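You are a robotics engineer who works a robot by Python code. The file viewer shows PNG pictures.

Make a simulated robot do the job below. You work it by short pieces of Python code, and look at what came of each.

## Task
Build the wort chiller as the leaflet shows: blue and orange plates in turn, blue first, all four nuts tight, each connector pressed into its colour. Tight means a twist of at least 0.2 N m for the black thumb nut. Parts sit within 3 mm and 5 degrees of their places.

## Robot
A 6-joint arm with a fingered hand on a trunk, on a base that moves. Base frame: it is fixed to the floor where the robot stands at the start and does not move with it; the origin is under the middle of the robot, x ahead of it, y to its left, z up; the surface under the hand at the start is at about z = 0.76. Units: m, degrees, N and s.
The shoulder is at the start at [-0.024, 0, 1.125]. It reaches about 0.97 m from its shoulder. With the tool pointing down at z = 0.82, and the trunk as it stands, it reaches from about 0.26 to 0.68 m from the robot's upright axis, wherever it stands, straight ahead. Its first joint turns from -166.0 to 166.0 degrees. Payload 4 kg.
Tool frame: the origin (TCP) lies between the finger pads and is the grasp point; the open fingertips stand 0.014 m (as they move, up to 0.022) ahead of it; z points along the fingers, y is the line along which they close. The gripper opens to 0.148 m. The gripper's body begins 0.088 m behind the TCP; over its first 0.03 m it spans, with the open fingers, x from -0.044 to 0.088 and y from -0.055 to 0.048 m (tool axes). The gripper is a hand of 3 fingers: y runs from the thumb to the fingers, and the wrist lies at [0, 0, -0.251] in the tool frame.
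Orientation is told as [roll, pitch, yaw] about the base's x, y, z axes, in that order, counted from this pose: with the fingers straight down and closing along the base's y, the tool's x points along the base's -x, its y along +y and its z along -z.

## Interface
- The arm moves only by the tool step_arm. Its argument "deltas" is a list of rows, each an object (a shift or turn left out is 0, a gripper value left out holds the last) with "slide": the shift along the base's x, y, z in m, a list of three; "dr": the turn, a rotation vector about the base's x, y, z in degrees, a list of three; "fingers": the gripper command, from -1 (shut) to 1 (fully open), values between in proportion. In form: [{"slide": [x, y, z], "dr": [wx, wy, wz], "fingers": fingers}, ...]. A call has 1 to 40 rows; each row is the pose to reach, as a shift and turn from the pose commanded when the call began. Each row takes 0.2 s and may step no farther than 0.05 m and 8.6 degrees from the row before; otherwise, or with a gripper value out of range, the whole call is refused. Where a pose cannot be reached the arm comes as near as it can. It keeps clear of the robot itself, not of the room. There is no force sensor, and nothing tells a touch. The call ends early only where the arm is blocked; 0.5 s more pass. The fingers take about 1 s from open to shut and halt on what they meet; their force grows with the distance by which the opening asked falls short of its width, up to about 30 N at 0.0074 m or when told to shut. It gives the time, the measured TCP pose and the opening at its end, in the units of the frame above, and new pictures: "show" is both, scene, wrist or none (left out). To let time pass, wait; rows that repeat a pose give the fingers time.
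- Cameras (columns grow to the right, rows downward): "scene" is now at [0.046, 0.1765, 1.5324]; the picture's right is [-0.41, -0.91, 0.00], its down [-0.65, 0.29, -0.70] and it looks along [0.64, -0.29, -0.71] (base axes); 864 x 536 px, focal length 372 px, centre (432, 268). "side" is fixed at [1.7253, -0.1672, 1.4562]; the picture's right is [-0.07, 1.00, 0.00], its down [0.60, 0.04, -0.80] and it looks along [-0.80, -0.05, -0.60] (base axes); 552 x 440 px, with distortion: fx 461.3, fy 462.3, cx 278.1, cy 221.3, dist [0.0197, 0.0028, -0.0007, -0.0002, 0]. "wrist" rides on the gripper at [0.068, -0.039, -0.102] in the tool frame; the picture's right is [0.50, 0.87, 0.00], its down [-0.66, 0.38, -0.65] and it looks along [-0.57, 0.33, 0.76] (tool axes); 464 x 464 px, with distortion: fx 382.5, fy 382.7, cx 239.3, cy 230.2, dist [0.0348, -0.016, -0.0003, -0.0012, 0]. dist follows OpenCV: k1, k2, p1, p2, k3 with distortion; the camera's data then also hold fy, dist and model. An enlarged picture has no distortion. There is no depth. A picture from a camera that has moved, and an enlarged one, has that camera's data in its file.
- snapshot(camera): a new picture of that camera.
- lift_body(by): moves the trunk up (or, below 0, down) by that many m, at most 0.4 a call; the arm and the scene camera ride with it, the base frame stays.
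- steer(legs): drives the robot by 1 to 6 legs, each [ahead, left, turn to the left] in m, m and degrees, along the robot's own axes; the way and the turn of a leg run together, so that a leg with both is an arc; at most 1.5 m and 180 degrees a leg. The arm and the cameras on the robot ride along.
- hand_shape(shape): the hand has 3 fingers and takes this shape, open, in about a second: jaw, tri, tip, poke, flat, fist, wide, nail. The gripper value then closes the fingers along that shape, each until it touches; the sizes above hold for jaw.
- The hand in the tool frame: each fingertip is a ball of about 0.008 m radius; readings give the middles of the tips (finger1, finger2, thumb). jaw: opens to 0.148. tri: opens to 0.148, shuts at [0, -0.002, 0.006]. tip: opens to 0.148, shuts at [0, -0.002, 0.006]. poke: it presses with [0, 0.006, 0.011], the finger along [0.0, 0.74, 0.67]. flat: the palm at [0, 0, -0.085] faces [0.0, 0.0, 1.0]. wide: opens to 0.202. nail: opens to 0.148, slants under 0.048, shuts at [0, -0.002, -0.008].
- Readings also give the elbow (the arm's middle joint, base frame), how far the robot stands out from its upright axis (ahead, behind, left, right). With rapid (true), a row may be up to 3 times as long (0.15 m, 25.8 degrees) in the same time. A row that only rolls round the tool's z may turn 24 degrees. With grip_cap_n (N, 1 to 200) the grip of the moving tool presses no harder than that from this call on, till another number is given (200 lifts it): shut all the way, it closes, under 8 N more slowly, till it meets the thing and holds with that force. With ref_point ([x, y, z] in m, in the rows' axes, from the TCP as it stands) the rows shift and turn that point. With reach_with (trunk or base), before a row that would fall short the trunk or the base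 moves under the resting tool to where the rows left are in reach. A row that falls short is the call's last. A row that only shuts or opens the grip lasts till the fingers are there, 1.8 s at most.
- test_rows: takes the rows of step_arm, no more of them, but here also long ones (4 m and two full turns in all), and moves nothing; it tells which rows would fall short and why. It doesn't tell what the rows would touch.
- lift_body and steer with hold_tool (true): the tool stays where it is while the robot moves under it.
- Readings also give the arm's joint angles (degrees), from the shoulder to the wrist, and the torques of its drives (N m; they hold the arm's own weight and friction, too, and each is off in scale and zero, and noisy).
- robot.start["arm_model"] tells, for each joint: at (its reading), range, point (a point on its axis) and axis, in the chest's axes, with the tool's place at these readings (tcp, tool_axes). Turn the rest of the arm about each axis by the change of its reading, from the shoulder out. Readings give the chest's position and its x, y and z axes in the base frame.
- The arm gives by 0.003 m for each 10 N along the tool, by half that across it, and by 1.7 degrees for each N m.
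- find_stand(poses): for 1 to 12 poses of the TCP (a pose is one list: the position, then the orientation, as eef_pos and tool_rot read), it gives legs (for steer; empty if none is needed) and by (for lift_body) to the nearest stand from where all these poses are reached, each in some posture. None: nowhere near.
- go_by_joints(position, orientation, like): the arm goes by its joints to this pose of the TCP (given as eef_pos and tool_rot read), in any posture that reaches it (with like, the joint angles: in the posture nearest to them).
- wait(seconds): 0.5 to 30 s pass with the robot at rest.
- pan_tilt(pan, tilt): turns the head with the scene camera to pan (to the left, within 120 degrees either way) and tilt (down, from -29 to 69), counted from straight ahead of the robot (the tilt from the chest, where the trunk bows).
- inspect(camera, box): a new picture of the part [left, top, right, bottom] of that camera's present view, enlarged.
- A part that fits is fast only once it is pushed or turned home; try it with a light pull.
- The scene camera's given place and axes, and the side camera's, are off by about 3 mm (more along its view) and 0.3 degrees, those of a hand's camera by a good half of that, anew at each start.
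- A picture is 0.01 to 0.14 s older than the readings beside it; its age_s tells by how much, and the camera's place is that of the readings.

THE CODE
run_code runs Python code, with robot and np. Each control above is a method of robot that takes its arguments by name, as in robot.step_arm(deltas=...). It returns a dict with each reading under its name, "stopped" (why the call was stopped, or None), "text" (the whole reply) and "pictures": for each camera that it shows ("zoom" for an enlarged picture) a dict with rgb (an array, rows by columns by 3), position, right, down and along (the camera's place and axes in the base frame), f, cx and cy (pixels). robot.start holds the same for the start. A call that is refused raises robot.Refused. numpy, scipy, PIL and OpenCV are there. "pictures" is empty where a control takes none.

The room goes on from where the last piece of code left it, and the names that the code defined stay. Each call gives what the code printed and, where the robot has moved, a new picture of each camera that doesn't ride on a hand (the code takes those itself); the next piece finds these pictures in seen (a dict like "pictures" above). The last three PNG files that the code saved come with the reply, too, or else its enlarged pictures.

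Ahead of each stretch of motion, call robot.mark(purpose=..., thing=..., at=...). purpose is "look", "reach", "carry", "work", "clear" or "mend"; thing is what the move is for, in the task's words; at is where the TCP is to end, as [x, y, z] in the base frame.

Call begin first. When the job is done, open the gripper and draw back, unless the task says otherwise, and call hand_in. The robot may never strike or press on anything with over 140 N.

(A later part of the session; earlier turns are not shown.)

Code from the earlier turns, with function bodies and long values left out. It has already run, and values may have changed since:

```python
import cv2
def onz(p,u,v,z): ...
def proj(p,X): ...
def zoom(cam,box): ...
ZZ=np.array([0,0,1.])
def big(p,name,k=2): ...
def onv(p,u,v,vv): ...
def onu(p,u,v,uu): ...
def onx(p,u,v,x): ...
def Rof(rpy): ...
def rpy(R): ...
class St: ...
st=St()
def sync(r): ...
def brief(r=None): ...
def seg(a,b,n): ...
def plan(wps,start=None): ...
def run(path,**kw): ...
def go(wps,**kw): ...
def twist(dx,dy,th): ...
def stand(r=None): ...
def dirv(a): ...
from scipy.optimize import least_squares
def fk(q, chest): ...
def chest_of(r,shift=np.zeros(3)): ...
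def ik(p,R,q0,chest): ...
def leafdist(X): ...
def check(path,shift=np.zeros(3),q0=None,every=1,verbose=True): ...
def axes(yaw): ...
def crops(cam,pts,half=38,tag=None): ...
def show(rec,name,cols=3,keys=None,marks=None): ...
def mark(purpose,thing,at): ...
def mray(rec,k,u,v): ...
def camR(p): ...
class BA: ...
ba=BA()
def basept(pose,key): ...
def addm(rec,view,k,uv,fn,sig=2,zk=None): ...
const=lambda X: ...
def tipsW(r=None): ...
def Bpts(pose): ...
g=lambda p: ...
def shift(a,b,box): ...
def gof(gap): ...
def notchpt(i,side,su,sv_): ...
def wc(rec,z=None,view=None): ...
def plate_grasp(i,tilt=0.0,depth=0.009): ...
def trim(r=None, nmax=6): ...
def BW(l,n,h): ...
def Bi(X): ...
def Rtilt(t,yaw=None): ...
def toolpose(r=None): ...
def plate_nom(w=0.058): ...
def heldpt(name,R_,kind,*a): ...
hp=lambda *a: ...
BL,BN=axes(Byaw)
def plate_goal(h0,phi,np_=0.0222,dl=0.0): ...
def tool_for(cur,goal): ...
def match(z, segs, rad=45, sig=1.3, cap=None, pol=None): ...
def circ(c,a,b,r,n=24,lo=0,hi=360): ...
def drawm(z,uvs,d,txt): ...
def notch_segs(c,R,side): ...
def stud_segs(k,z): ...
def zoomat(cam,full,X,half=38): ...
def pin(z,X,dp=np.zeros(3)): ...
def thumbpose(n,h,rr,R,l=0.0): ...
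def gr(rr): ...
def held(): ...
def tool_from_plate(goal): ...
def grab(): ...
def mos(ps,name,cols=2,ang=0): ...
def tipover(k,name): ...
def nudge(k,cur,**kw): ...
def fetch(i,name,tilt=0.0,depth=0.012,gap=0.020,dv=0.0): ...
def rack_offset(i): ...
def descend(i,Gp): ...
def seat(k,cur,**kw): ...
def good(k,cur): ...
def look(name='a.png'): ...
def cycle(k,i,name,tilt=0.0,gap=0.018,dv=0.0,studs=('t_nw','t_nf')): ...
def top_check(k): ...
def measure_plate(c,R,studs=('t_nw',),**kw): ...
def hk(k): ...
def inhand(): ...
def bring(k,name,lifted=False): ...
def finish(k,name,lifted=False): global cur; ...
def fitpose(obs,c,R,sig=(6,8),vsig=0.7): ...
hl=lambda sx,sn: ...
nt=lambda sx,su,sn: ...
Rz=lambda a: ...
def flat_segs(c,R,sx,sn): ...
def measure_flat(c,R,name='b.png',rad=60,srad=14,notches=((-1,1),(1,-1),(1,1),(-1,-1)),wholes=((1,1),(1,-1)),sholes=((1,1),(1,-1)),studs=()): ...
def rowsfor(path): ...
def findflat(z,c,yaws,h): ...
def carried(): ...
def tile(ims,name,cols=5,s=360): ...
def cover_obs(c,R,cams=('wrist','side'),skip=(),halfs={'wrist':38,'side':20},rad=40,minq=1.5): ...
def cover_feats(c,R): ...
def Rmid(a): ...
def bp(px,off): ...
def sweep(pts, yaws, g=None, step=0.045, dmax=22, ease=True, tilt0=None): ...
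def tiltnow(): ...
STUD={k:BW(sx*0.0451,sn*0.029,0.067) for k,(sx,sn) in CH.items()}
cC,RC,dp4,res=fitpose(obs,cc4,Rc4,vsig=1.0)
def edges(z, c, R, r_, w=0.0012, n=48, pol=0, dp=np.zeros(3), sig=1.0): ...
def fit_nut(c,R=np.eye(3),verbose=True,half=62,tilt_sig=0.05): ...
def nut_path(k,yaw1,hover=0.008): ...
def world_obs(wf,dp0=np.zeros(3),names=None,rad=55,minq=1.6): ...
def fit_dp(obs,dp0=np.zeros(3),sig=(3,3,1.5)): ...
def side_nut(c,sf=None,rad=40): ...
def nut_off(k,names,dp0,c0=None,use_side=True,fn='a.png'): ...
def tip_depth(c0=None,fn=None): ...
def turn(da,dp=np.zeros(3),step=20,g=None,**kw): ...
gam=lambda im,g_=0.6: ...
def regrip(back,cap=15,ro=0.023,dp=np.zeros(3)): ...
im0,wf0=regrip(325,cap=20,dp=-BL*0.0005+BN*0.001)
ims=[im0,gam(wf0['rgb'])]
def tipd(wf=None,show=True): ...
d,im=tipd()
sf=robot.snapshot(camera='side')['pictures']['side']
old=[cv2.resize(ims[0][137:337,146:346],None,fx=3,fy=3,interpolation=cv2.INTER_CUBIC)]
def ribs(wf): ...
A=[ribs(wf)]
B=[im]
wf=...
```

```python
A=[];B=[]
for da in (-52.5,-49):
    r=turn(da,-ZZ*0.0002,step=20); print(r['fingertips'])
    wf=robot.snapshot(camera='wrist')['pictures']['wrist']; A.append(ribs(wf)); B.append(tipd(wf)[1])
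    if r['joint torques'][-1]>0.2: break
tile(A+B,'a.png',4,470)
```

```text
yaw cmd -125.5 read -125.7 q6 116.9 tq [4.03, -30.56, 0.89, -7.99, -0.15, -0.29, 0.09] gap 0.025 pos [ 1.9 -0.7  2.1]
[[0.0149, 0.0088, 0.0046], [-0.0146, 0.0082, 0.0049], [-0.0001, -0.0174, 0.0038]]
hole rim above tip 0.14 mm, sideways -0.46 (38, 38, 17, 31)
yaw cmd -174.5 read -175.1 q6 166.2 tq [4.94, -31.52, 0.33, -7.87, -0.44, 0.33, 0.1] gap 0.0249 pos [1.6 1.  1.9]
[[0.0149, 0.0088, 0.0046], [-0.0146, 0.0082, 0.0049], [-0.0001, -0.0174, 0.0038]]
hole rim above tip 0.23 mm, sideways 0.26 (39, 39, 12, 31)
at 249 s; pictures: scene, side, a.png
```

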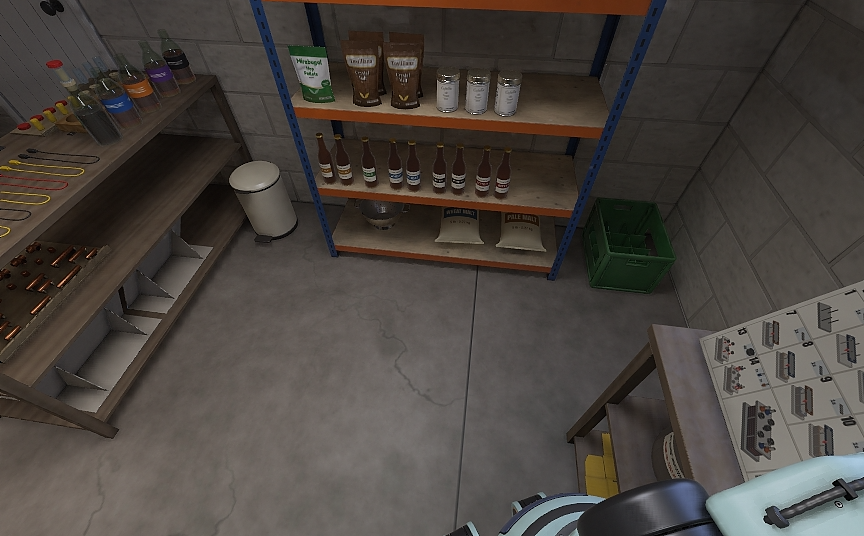

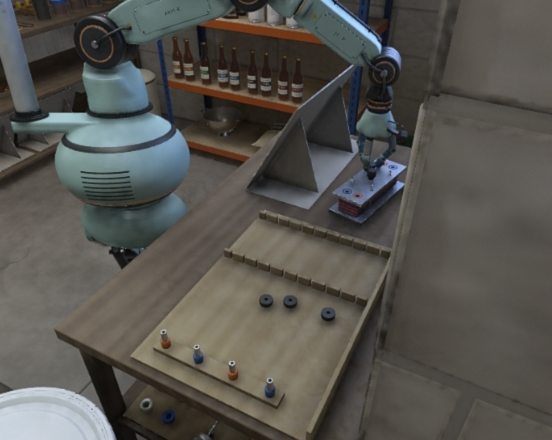

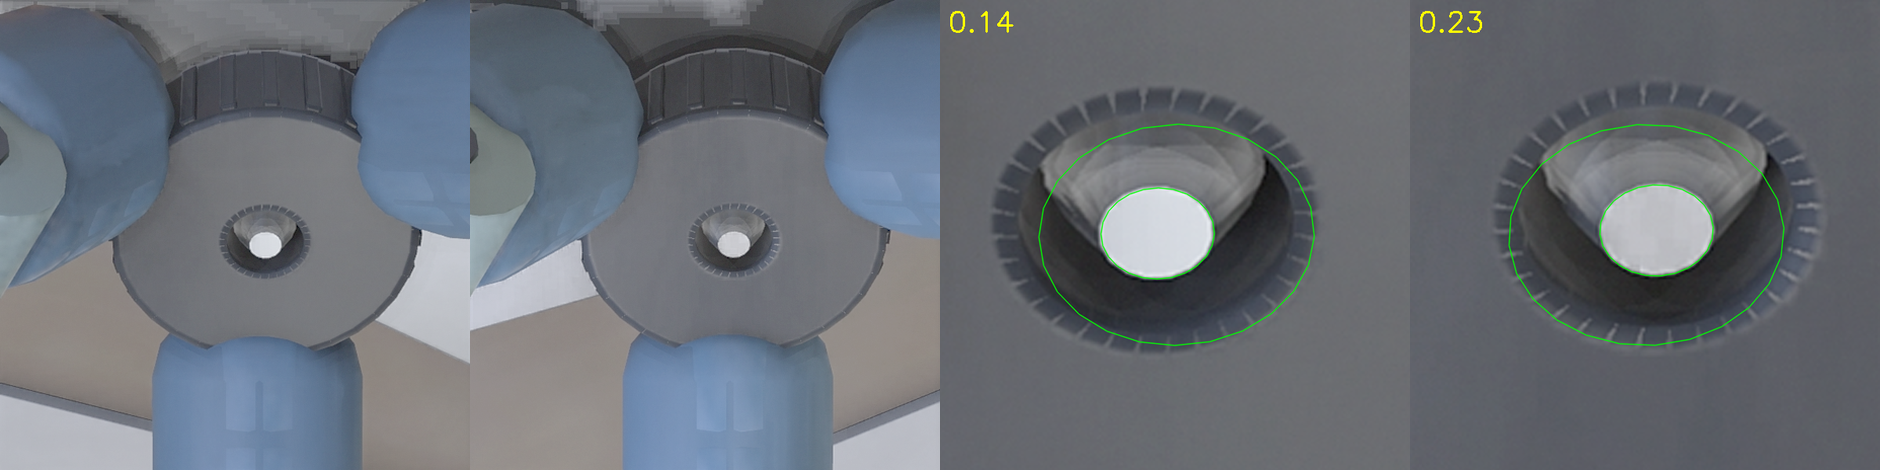

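```python
def regrip(back,cap=20,ro=0.0255,dp=np.zeros(3),lift=0.009):
    p0=st.p+dp; y0=st.yaw; n=int(np.ceil((back-16)/24.5)); g_=gr(ro)
    pth=[(st.p.copy(),st.R,g_),(p0+ZZ*lift*0.8,Rof([0,0,y0+8]),g_)]
    pth+=[(p0+ZZ*lift*(1 if i<n-1 else 0.6),Rof([0,0,y0+8+(back-16)*(i+1)/n]),g_) for i in range(n)]
    pth+=[(p0,Rof([0,0,y0+back]),g_)]
    r=run(pth,rapid=True); st.yaw=y0+back
    print('open',r['finger_gap'],r['fingertips'],'tq',r['joint torques'],'q6',r['joint angles'][-1],'pos',np.round((Bi(np.array(r['eef_pos']))-Bi(st.stud))*1e3,1))
    wf=robot.snapshot(camera='wrist')['pictures']['wrist']; a_=ribs(wf); b_=tipd(wf)[1]
    r=go([(None,None,-1,1)],grip_cap_n=cap); print('shut',r['finger_gap'],r['fingertips'],'tq',r['joint torques'])
    return a_,b_
a_,b_=regrip(326,cap=25,dp=-ZZ*0.0003)
A=[a_];B=[b_]
for da in (-52.5,-52.5,-37.5):
    r=turn(da,step=18); print(r['fingertips'])
    wf=robot.snapshot(camera='wrist')['pictures']['wrist']; A.append(ribs(wf)); B.append(tipd(wf)[1])
    if r['joint torques'][-1]>0.2: break
tile(A+[np.zeros((10,10,3),np.uint8)]*(4-len(A))+B,'a.png',4,470)
```

```text
open 0.0357 [[0.0223, 0.0125, 0.0058], [-0.0222, 0.0132, 0.0045], [-0.0001, -0.0251, 0.0065]] tq [3.21, -25.98, 0.68, -6.08, -0.04, -0.14, -0.01] q6 -159.9 pos [0.7 0.4 2.6]
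hole rim above tip 0.20 mm, sideways -0.23 (38, 38, 18, 33)
shut 0.0216 [[0.0154, 0.0098, 0.0052], [-0.0148, 0.0107, 0.0052], [-0.0007, -0.0176, 0.0058]] tq [1.64, -28.5, 0.42, -7.26, 0.54, -0.07, 0.06]
yaw cmd 99.0 read 98.5 q6 -107.1 tq [2.16, -25.83, 0.32, -5.77, 0.14, 0.66, 0.11] gap 0.0218 pos [0.6 0.2 1.7]
[[0.015, 0.0092, 0.0053], [-0.0148, 0.0107, 0.0052], [-0.0007, -0.0176, 0.0058]]
hole rim above tip 0.19 mm, sideways 0.01 (38, 38, 13, 28)
yaw cmd 46.5 read 46.2 q6 -55.0 tq [2.87, -26.55, 0.61, -4.4, 0.17, 0.62, 0.07] gap 0.022 pos [0.6 0.2 1.6]
[[0.0137, 0.0084, 0.0046], [-0.0148, 0.0107, 0.0052], [0.0001, -0.0177, 0.0046]]
hole rim above tip -0.79 mm, sideways -0.02 (39, 39, 28, 35)
yaw cmd 9.0 read 8.4 q6 -17.6 tq [2.78, -26.24, 0.37, -4.73, 0.21, 0.59, 0.07] gap 0.0224 pos [0.7 0.4 1.4]
[[0.014, 0.0102, 0.0043], [-0.0148, 0.0107, 0.0052], [0.0009, -0.0167, 0.0055]]
hole rim above tip -0.77 mm, sideways -0.29 (38, 38, 13, 33)
at 259 s; pictures: scene, side, a.png
```

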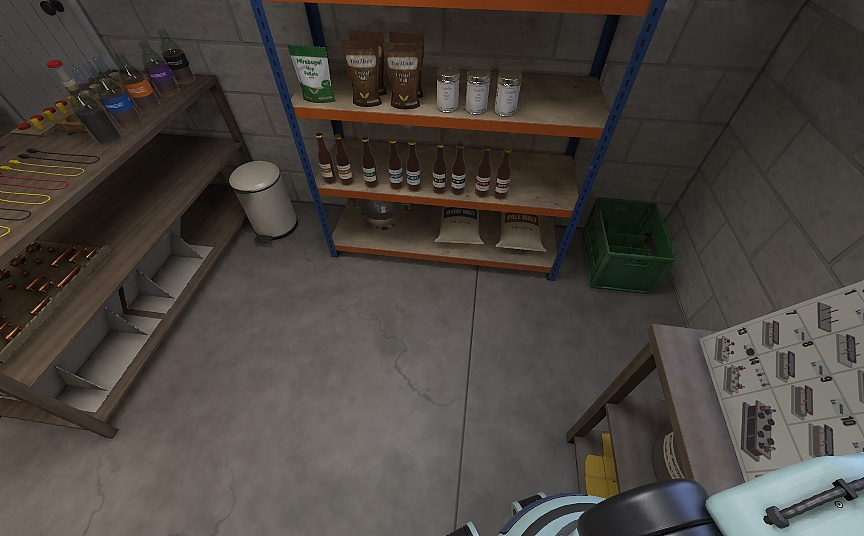

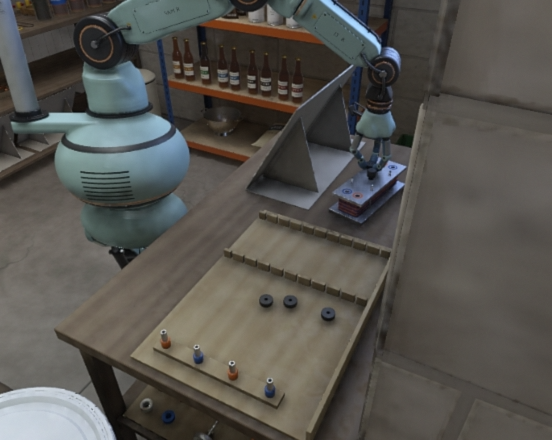

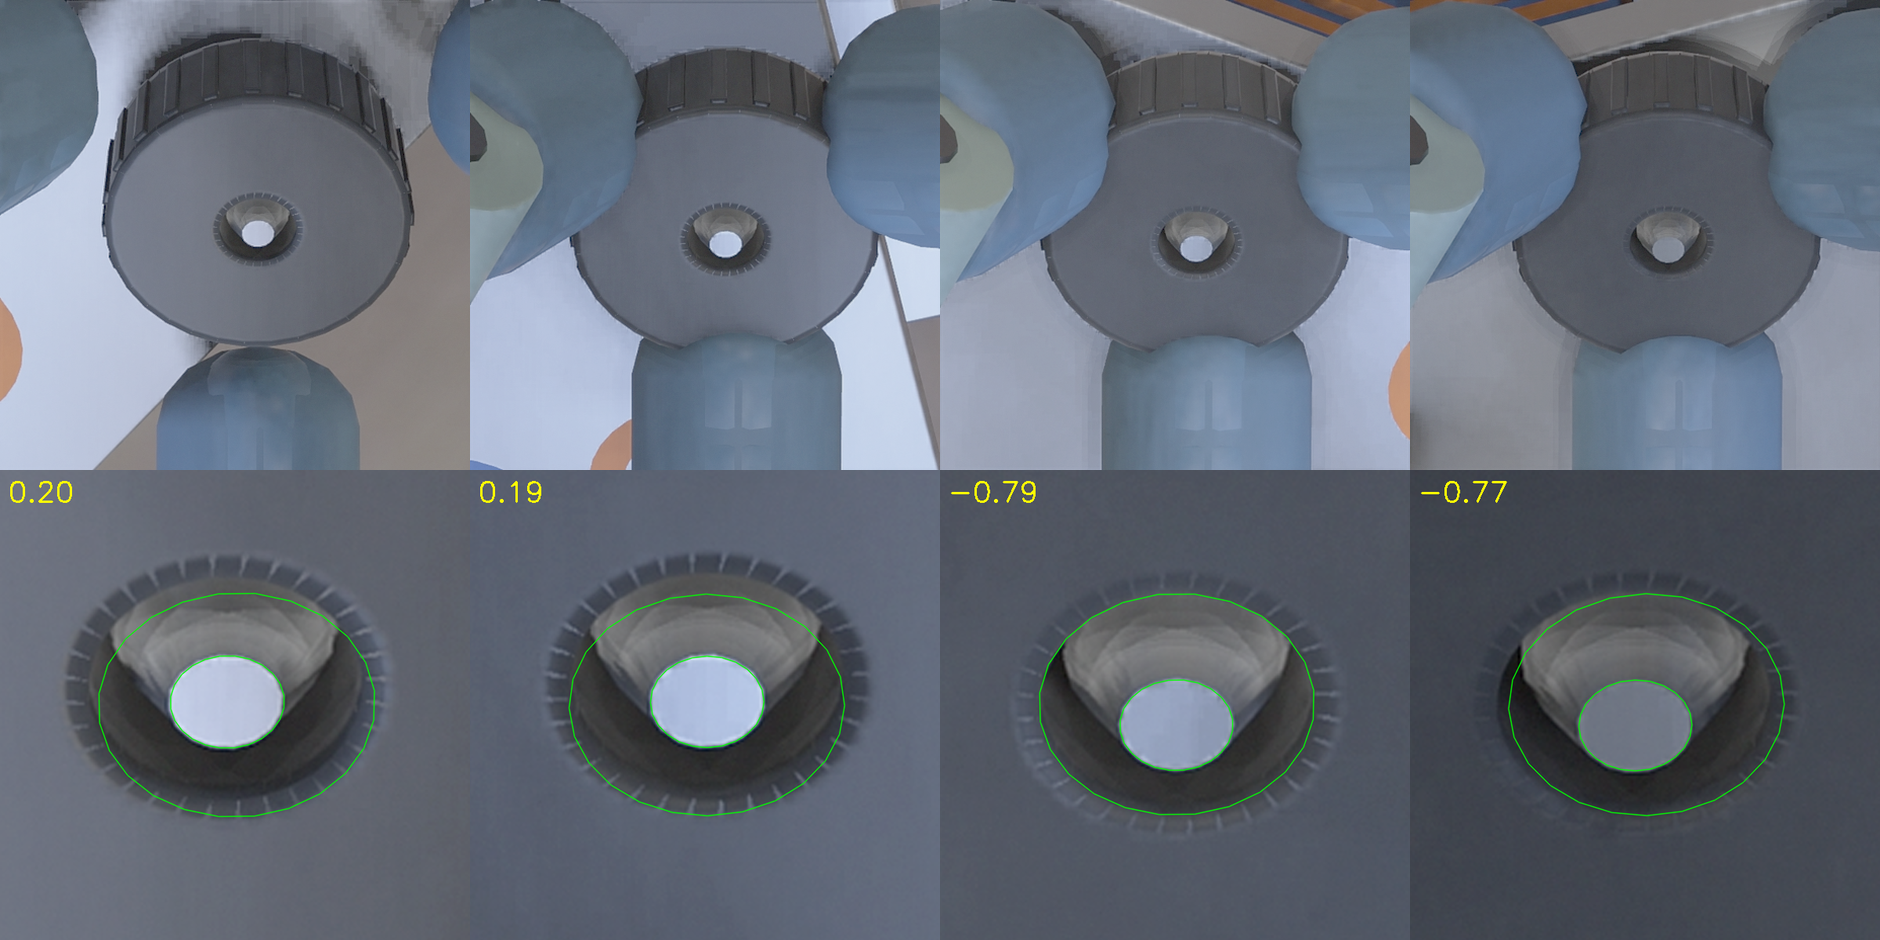

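```python
def cover_side(keys=('pa','pb','pc','pd')):
    sf=robot.snapshot(camera='side')['pictures']['side']; out={}; ims=[]
    for k,(X,rs) in cover_feats(cC,RC).items():
        if k not in keys: continue
        Xw=cC+RC@X; z=zoomat('side',sf,Xw,16)
        d,q_,uvs=match(z,[circ(Xw,BL,BN,r_) for r_ in rs],rad=15); ims.append(drawm(z,uvs,d,f'{k} {np.round(d,1)} q{q_:.1f}'))
        dz=pin(z,Xw+ZZ*0.001)-pin(z,Xw); out[k]=(round(float(d@dz/(dz@dz)),2),round(float(q_),1))
    print('cover ports, mm up',out); return ims
ims=cover_side()
sf=robot.snapshot(camera='side')['pictures']['side']
tile(ims+[gam(zoomat('side',sf,STUD['a']-ZZ*0.01,12)['rgb'],0.45)],'a.png',3,630)
```

```text
cover ports, mm up {'pa': (-1.86, 1.4), 'pb': (-1.5, 2.4), 'pc': (-0.89, 2.4), 'pd': (-0.77, 2.3)}
at 259 s; pictures: a.png
```

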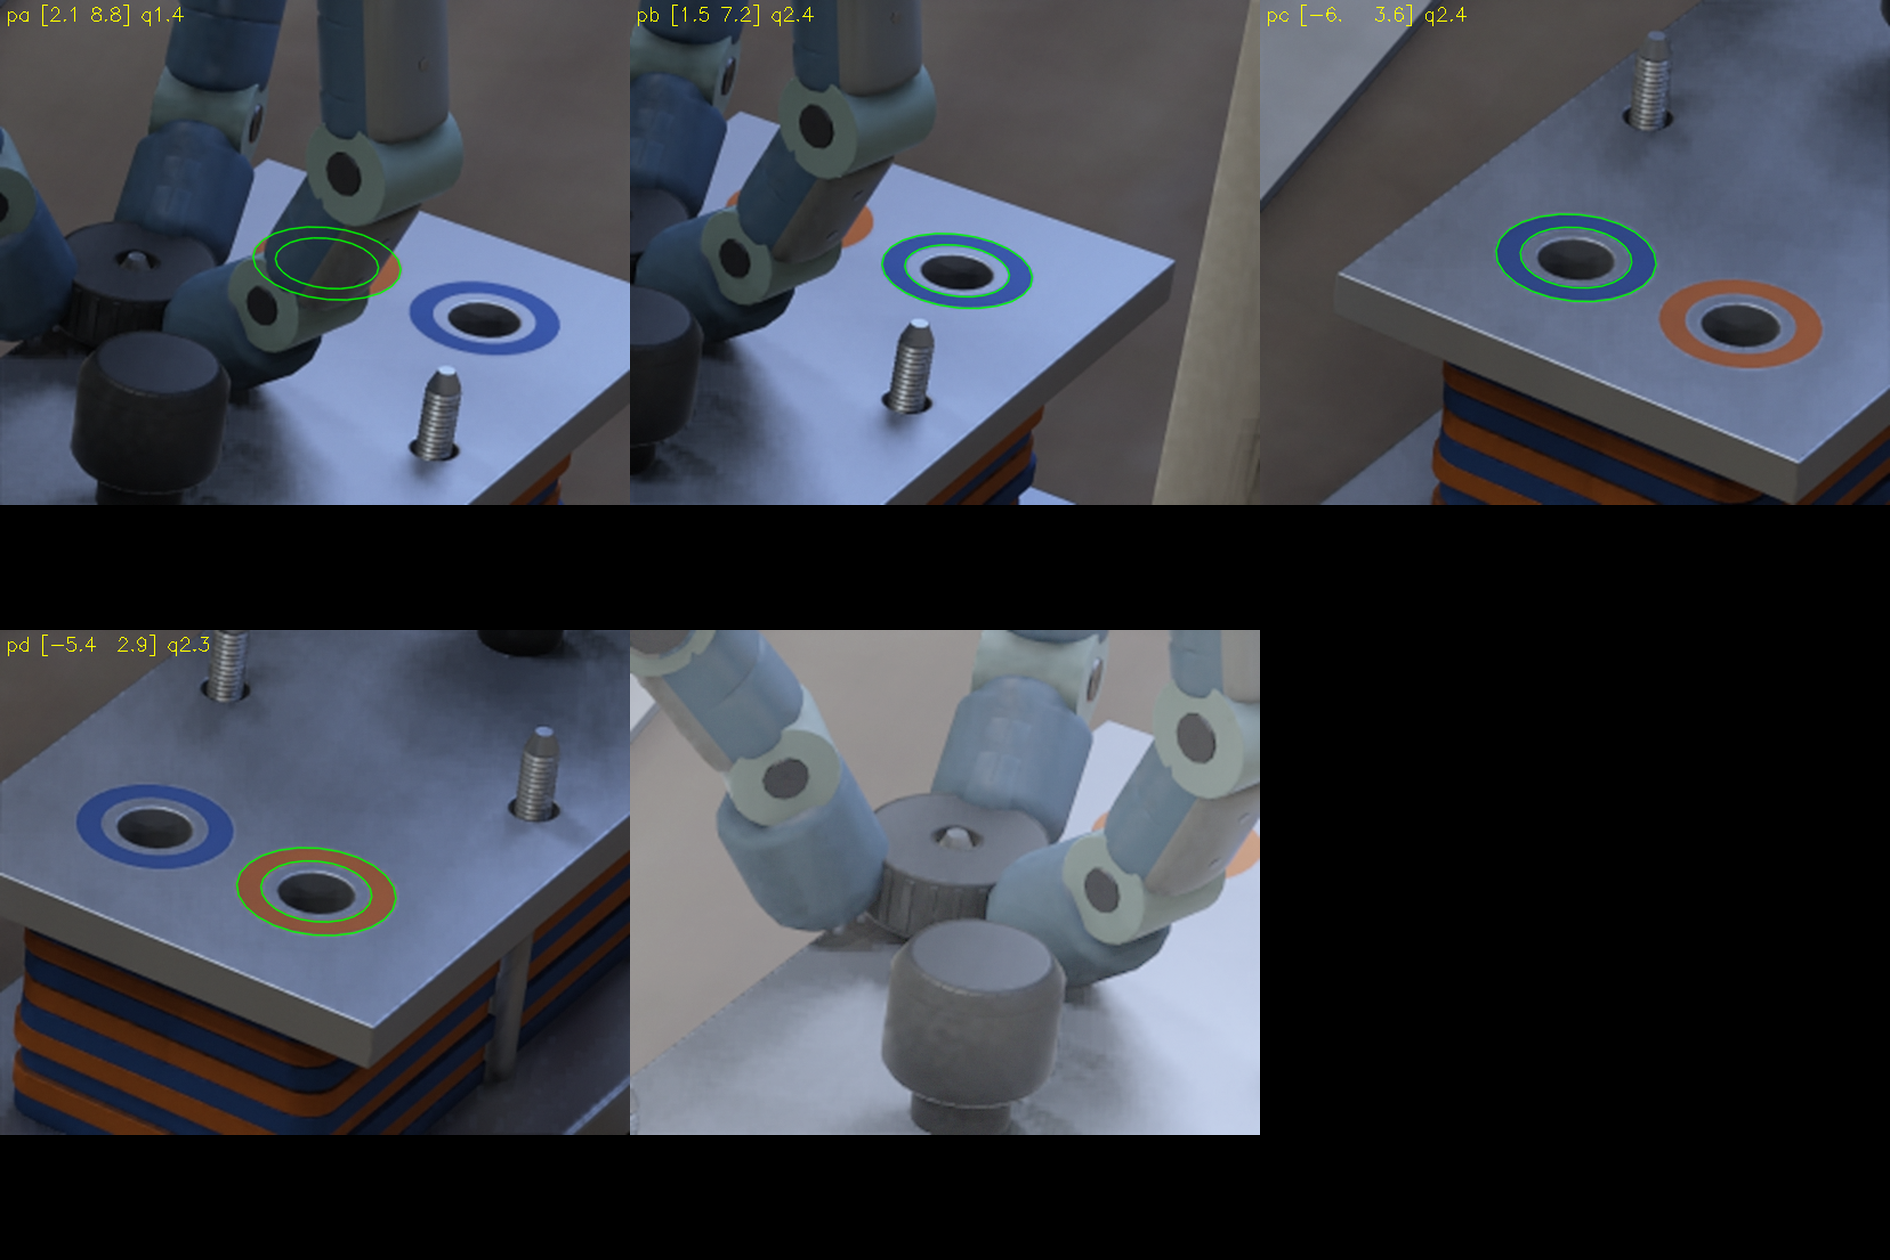

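```python
A=[];B=[]
for da in (-52.5,-67.5,-63):
    r=turn(da,-ZZ*0.00015,step=18); print(r['fingertips'])
    wf=robot.snapshot(camera='wrist')['pictures']['wrist']; A.append(ribs(wf)); B.append(tipd(wf)[1]); cover_side(('pb','pc','pd'))
    if r['joint torques'][-1]>0.25: break
tile(A+[np.zeros((10,10,3),np.uint8)]*(4-len(A))+B,'a.png',4,470)
```

```text
yaw cmd -43.5 read -43.6 q6 35.0 tq [2.46, -26.84, 0.54, -4.79, 0.43, 0.52, 0.23] gap 0.0223 pos [ 2.3 -1.3  1.8]
[[0.0145, 0.009, 0.0046], [-0.0136, 0.0102, 0.0054], [0.0009, -0.0167, 0.0055]]
hole rim above tip -1.14 mm, sideways -0.04 (39, 39, 28, 34)
cover ports, mm up {'pb': (-1.62, 2.5), 'pc': (-0.89, 2.4), 'pd': (-0.76, 2.3)}
yaw cmd -111.0 read -110.9 q6 102.3 tq [2.45, -25.92, 0.76, -6.39, 0.24, 0.03, 0.11] gap 0.0223 pos [ 2.5 -1.2  1.3]
[[0.0135, 0.0089, 0.0052], [-0.0151, 0.0105, 0.0051], [0.0009, -0.0167, 0.0055]]
hole rim above tip -0.36 mm, sideways 0.00 (38, 38, 21, 32)
cover ports, mm up {'pb': (-1.64, 2.4), 'pc': (-0.99, 2.4), 'pd': (-0.75, 2.3)}
yaw cmd -174.0 read -174.1 q6 165.1 tq [2.64, -26.33, 0.76, -6.45, 0.03, -0.04, 0.18] gap 0.0222 pos [1.8 0.  2.1]
[[0.0135, 0.0089, 0.0052], [-0.0151, 0.0105, 0.0051], [-0.0003, -0.0181, 0.0053]]
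hole rim above tip -1.38 mm, sideways 0.04 (38, 38, 21, 33)
cover ports, mm up {'pb': (-1.72, 2.5), 'pc': (-1.03, 2.3), 'pd': (-0.72, 2.2)}
at 263 s; pictures: scene, side, a.png
```

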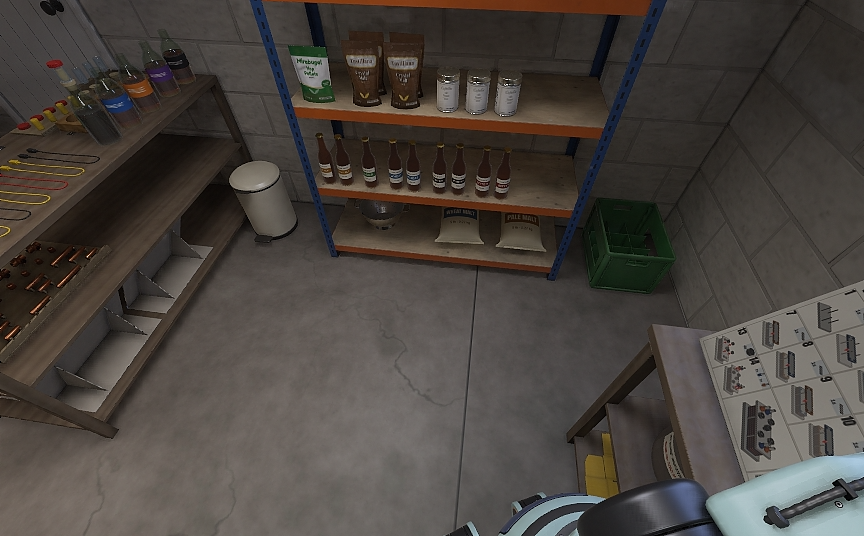

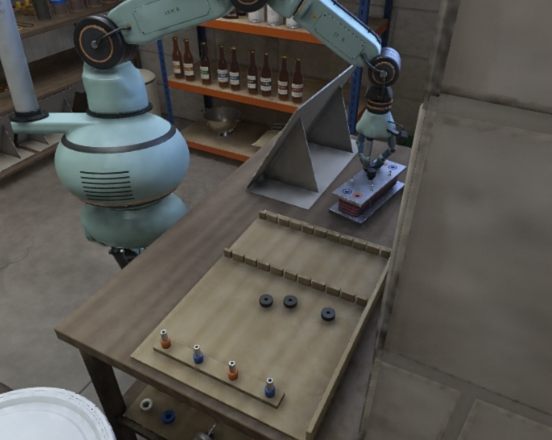

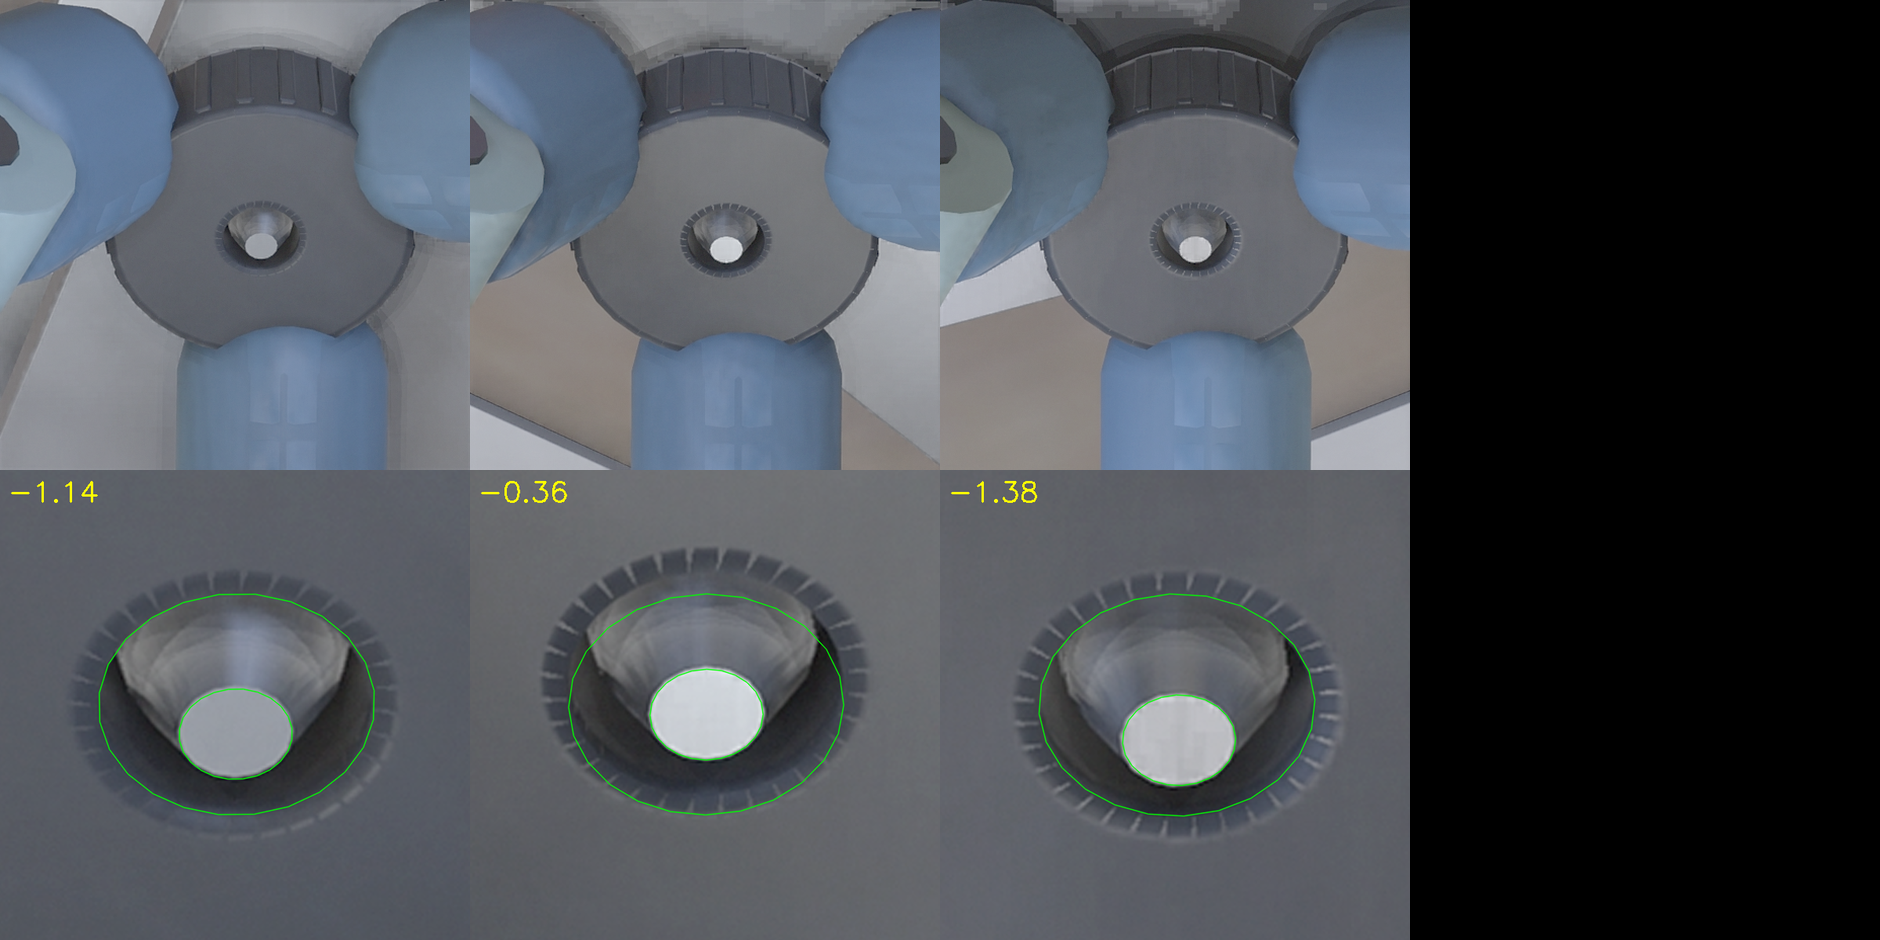

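```python
a_,b_=regrip(326,cap=200,dp=-ZZ*0.0003)
A=[a_];B=[b_]
for da in (-52.5,-52.5,-52.5):
    r=turn(da,-ZZ*0.0001,step=18); print(r['fingertips'])
    wf=robot.snapshot(camera='wrist')['pictures']['wrist']; A.append(ribs(wf)); B.append(tipd(wf)[1]); cover_side(('pb','pc','pd'))
    if r['joint torques'][-1]>0.38: break
tile(A+[np.zeros((10,10,3),np.uint8)]*(4-len(A))+B,'a.png',4,470)
```

```text
open 0.0355 [[0.0226, 0.0135, 0.0065], [-0.022, 0.0127, 0.0053], [-0.0007, -0.0251, 0.0059]] tq [3.27, -26.79, 0.46, -6.53, -0.02, -0.05, 0.11] q6 -160.8 pos [ 1.7 -0.5  1.9]
hole rim above tip -0.61 mm, sideways 0.22 (38, 38, 15, 31)
shut 0.0198 [[0.0141, 0.0098, 0.0061], [-0.0155, 0.0091, 0.0068], [0.0002, -0.0171, 0.0062]] tq [2.65, -27.55, 0.37, -6.49, 0.13, -0.01, 0.09]
yaw cmd 99.5 read 99.4 q6 -108.0 tq [3.79, -25.85, 0.49, -4.53, -0.03, 1.01, 0.12] gap 0.0194 pos [2.  0.4 0.6]
[[0.0171, 0.0052, 0.0064], [-0.0102, 0.0128, 0.0037], [0.0003, -0.0173, 0.0058]]
hole rim above tip -0.57 mm, sideways -0.14 (39, 39, 15, 33)
cover ports, mm up {'pb': (-1.68, 2.3), 'pc': (-0.5, 2.2), 'pd': (-0.02, 2.2)}
yaw cmd 47.0 read 47.0 q6 -55.5 tq [6.6, -27.11, 0.58, -7.14, -1.0, -0.98, 0.28] gap 0.0195 pos [-0.2 -2.6 -0.2]
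[[0.0078, 0.0124, 0.0041], [-0.0185, 0.0075, 0.0056], [0.0001, -0.018, 0.0061]]
hole rim above tip -1.65 mm, sideways 0.01 (38, 38, 33, 35)
cover ports, mm up {'pb': (-1.83, 2.5), 'pc': (-1.11, 2.3), 'pd': (-0.72, 2.2)}
yaw cmd -5.5 read -5.5 q6 -3.2 tq [5.52, -24.75, 0.42, -3.7, -0.92, 1.12, 0.22] gap 0.0194 pos [-2.5  1.  -0.3]
[[0.0097, 0.0109, 0.0051], [-0.0172, 0.0085, 0.0059], [0.0001, -0.018, 0.0061]]
hole rim above tip -1.76 mm, sideways -0.00 (39, 39, 25, 33)
cover ports, mm up {'pb': (-1.93, 2.4), 'pc': (-1.15, 2.3), 'pd': (-0.74, 2.2)}
at 272 s; pictures: scene, side, a.png
```

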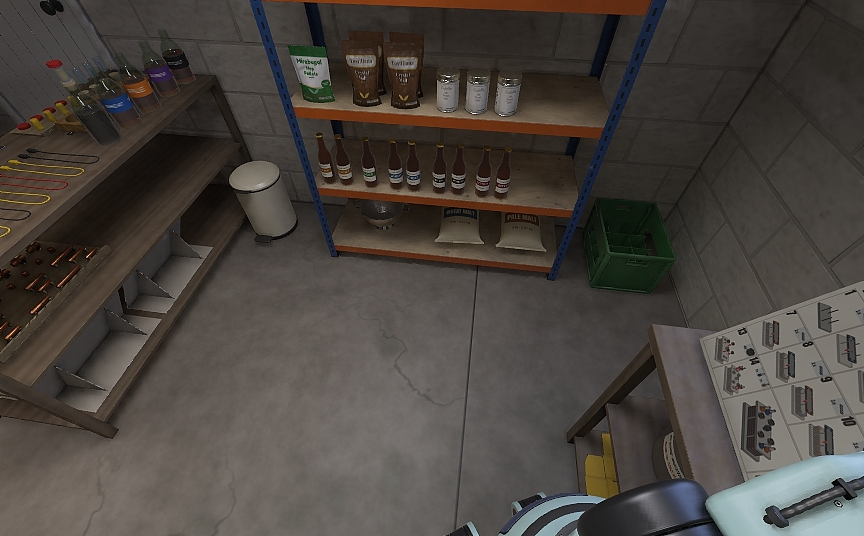

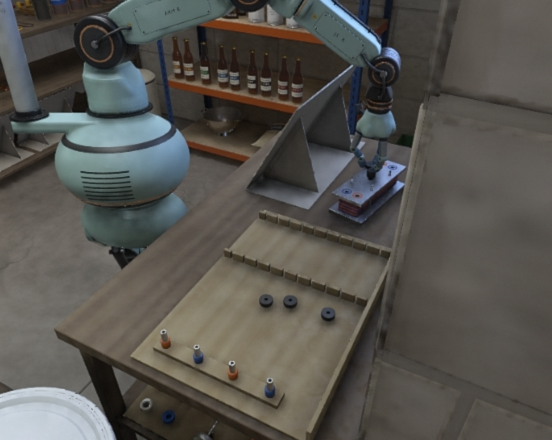

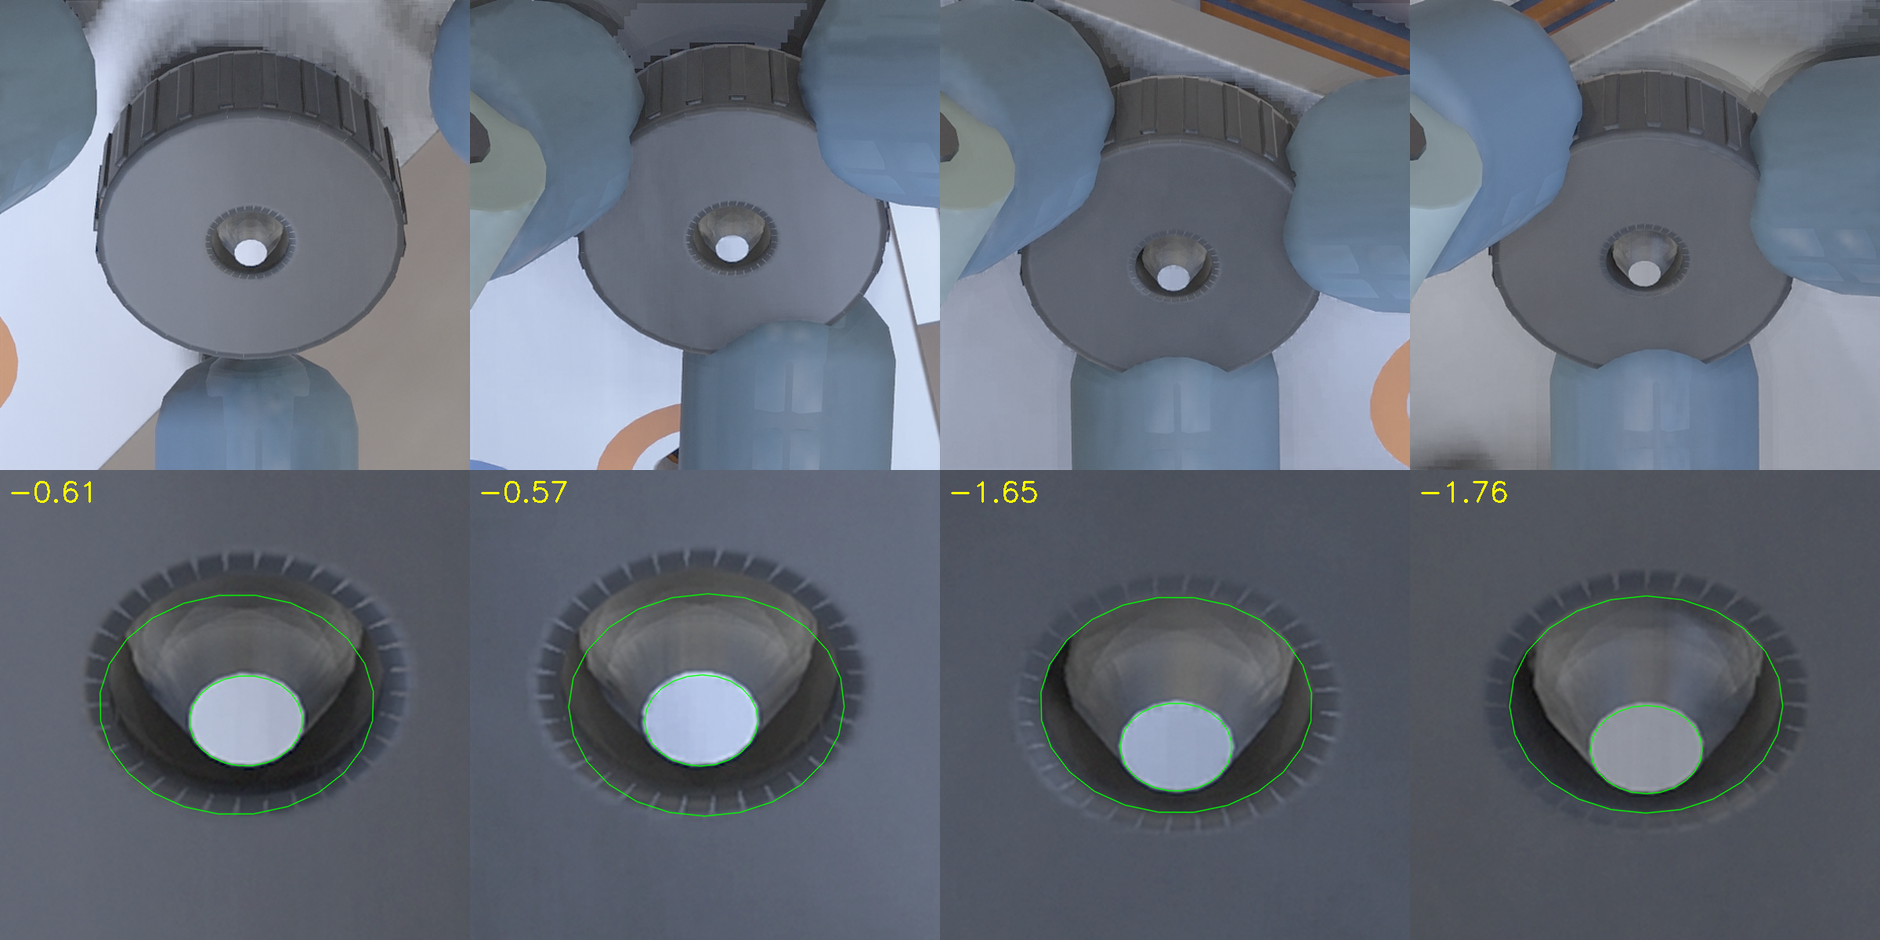

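```python
print('cmd',(Bi(st.p)-Bi(st.stud))*1e3)
r=go([(None,None,gr(0.0245),1),(st.p+ZZ*0.0018,None,None,1)]); print(r['fingertips'],r['joint torques'],(Bi(np.array(r['eef_pos']))-Bi(st.stud))*1e3)
wf=robot.snapshot(camera='wrist')['pictures']['wrist']; A=[ribs(wf)]; B=[tipd(wf)[1]]; cover_side(('pb','pc','pd'))
r=go([(None,None,-1,1)],grip_cap_n=25); print('shut',r['finger_gap'],r['fingertips'],'tq',r['joint torques'])
for da in (-52.5,-52.5,-62):
    r=turn(da,step=18); print(r['fingertips'])
    wf=robot.snapshot(camera='wrist')['pictures']['wrist']; A.append(ribs(wf)); B.append(tipd(wf)[1]); cover_side(('pb','pc','pd'))
    if r['joint torques'][-1]>0.4: break
tile(A+[np.zeros((10,10,3),np.uint8)]*(4-len(A))+B,'a.png',4,470)
```

```text
cmd [ 2.3883  0.0564 -0.2779]
[[0.0222, 0.0122, 0.0053], [-0.0212, 0.0118, 0.0065], [-0.0001, -0.0246, 0.006]] [3.22, -26.42, 0.41, -5.78, 0.01, 0.01, 0.03] [ 1.4804 -0.7699  3.1307]
hole rim above tip -1.84 mm, sideways -0.04 (38, 38, 23, 34)
cover ports, mm up {'pb': (-1.83, 2.4), 'pc': (-0.97, 2.3), 'pd': (-0.5, 2.2)}
shut 0.0215 [[0.0153, 0.0096, 0.0049], [-0.0152, 0.0093, 0.0051], [0.0009, -0.0172, 0.0056]] tq [3.34, -29.9, 0.38, -7.79, -0.01, 0.1, 0.09]
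yaw cmd -58.0 read -58.1 q6 49.3 tq [1.16, -29.67, 0.38, -8.77, 0.85, -0.71, 0.36] gap 0.0211 pos [2.4 0.4 1.1]
[[0.0169, 0.0075, 0.0054], [-0.0117, 0.0114, 0.0049], [0.0009, -0.0172, 0.0056]]
hole rim above tip -1.11 mm, sideways 0.22 (38, 38, 17, 28)
cover ports, mm up {'pb': (-2.0, 2.5), 'pc': (-1.1, 2.3), 'pd': (-0.66, 2.2)}
yaw cmd -110.5 read -110.5 q6 101.8 tq [1.86, -30.79, 0.24, -8.55, 0.65, -0.19, 0.3] gap 0.0219 pos [2.  0.6 1.2]
[[0.0146, 0.008, 0.0051], [-0.0141, 0.0096, 0.0053], [0.0009, -0.0172, 0.0056]]
hole rim above tip -1.25 mm, sideways 0.20 (39, 39, 19, 32)
cover ports, mm up {'pb': (-2.14, 2.5), 'pc': (-1.24, 2.3), 'pd': (-0.81, 2.2)}
yaw cmd -172.5 read -172.4 q6 163.6 tq [3.29, -29.54, 0.25, -7.68, 0.37, -0.43, 0.31] gap 0.0219 pos [2.1 0.1 1.1]
[[0.0148, 0.0093, 0.004], [-0.0151, 0.0088, 0.0051], [0.0, -0.0178, 0.0055]]
hole rim above tip -1.36 mm, sideways 0.12 (38, 38, 12, 32)
cover ports, mm up {'pb': (-2.28, 2.6), 'pc': (-1.3, 2.3), 'pd': (-0.88, 2.2)}
at 278 s; pictures: scene, side, a.png
```

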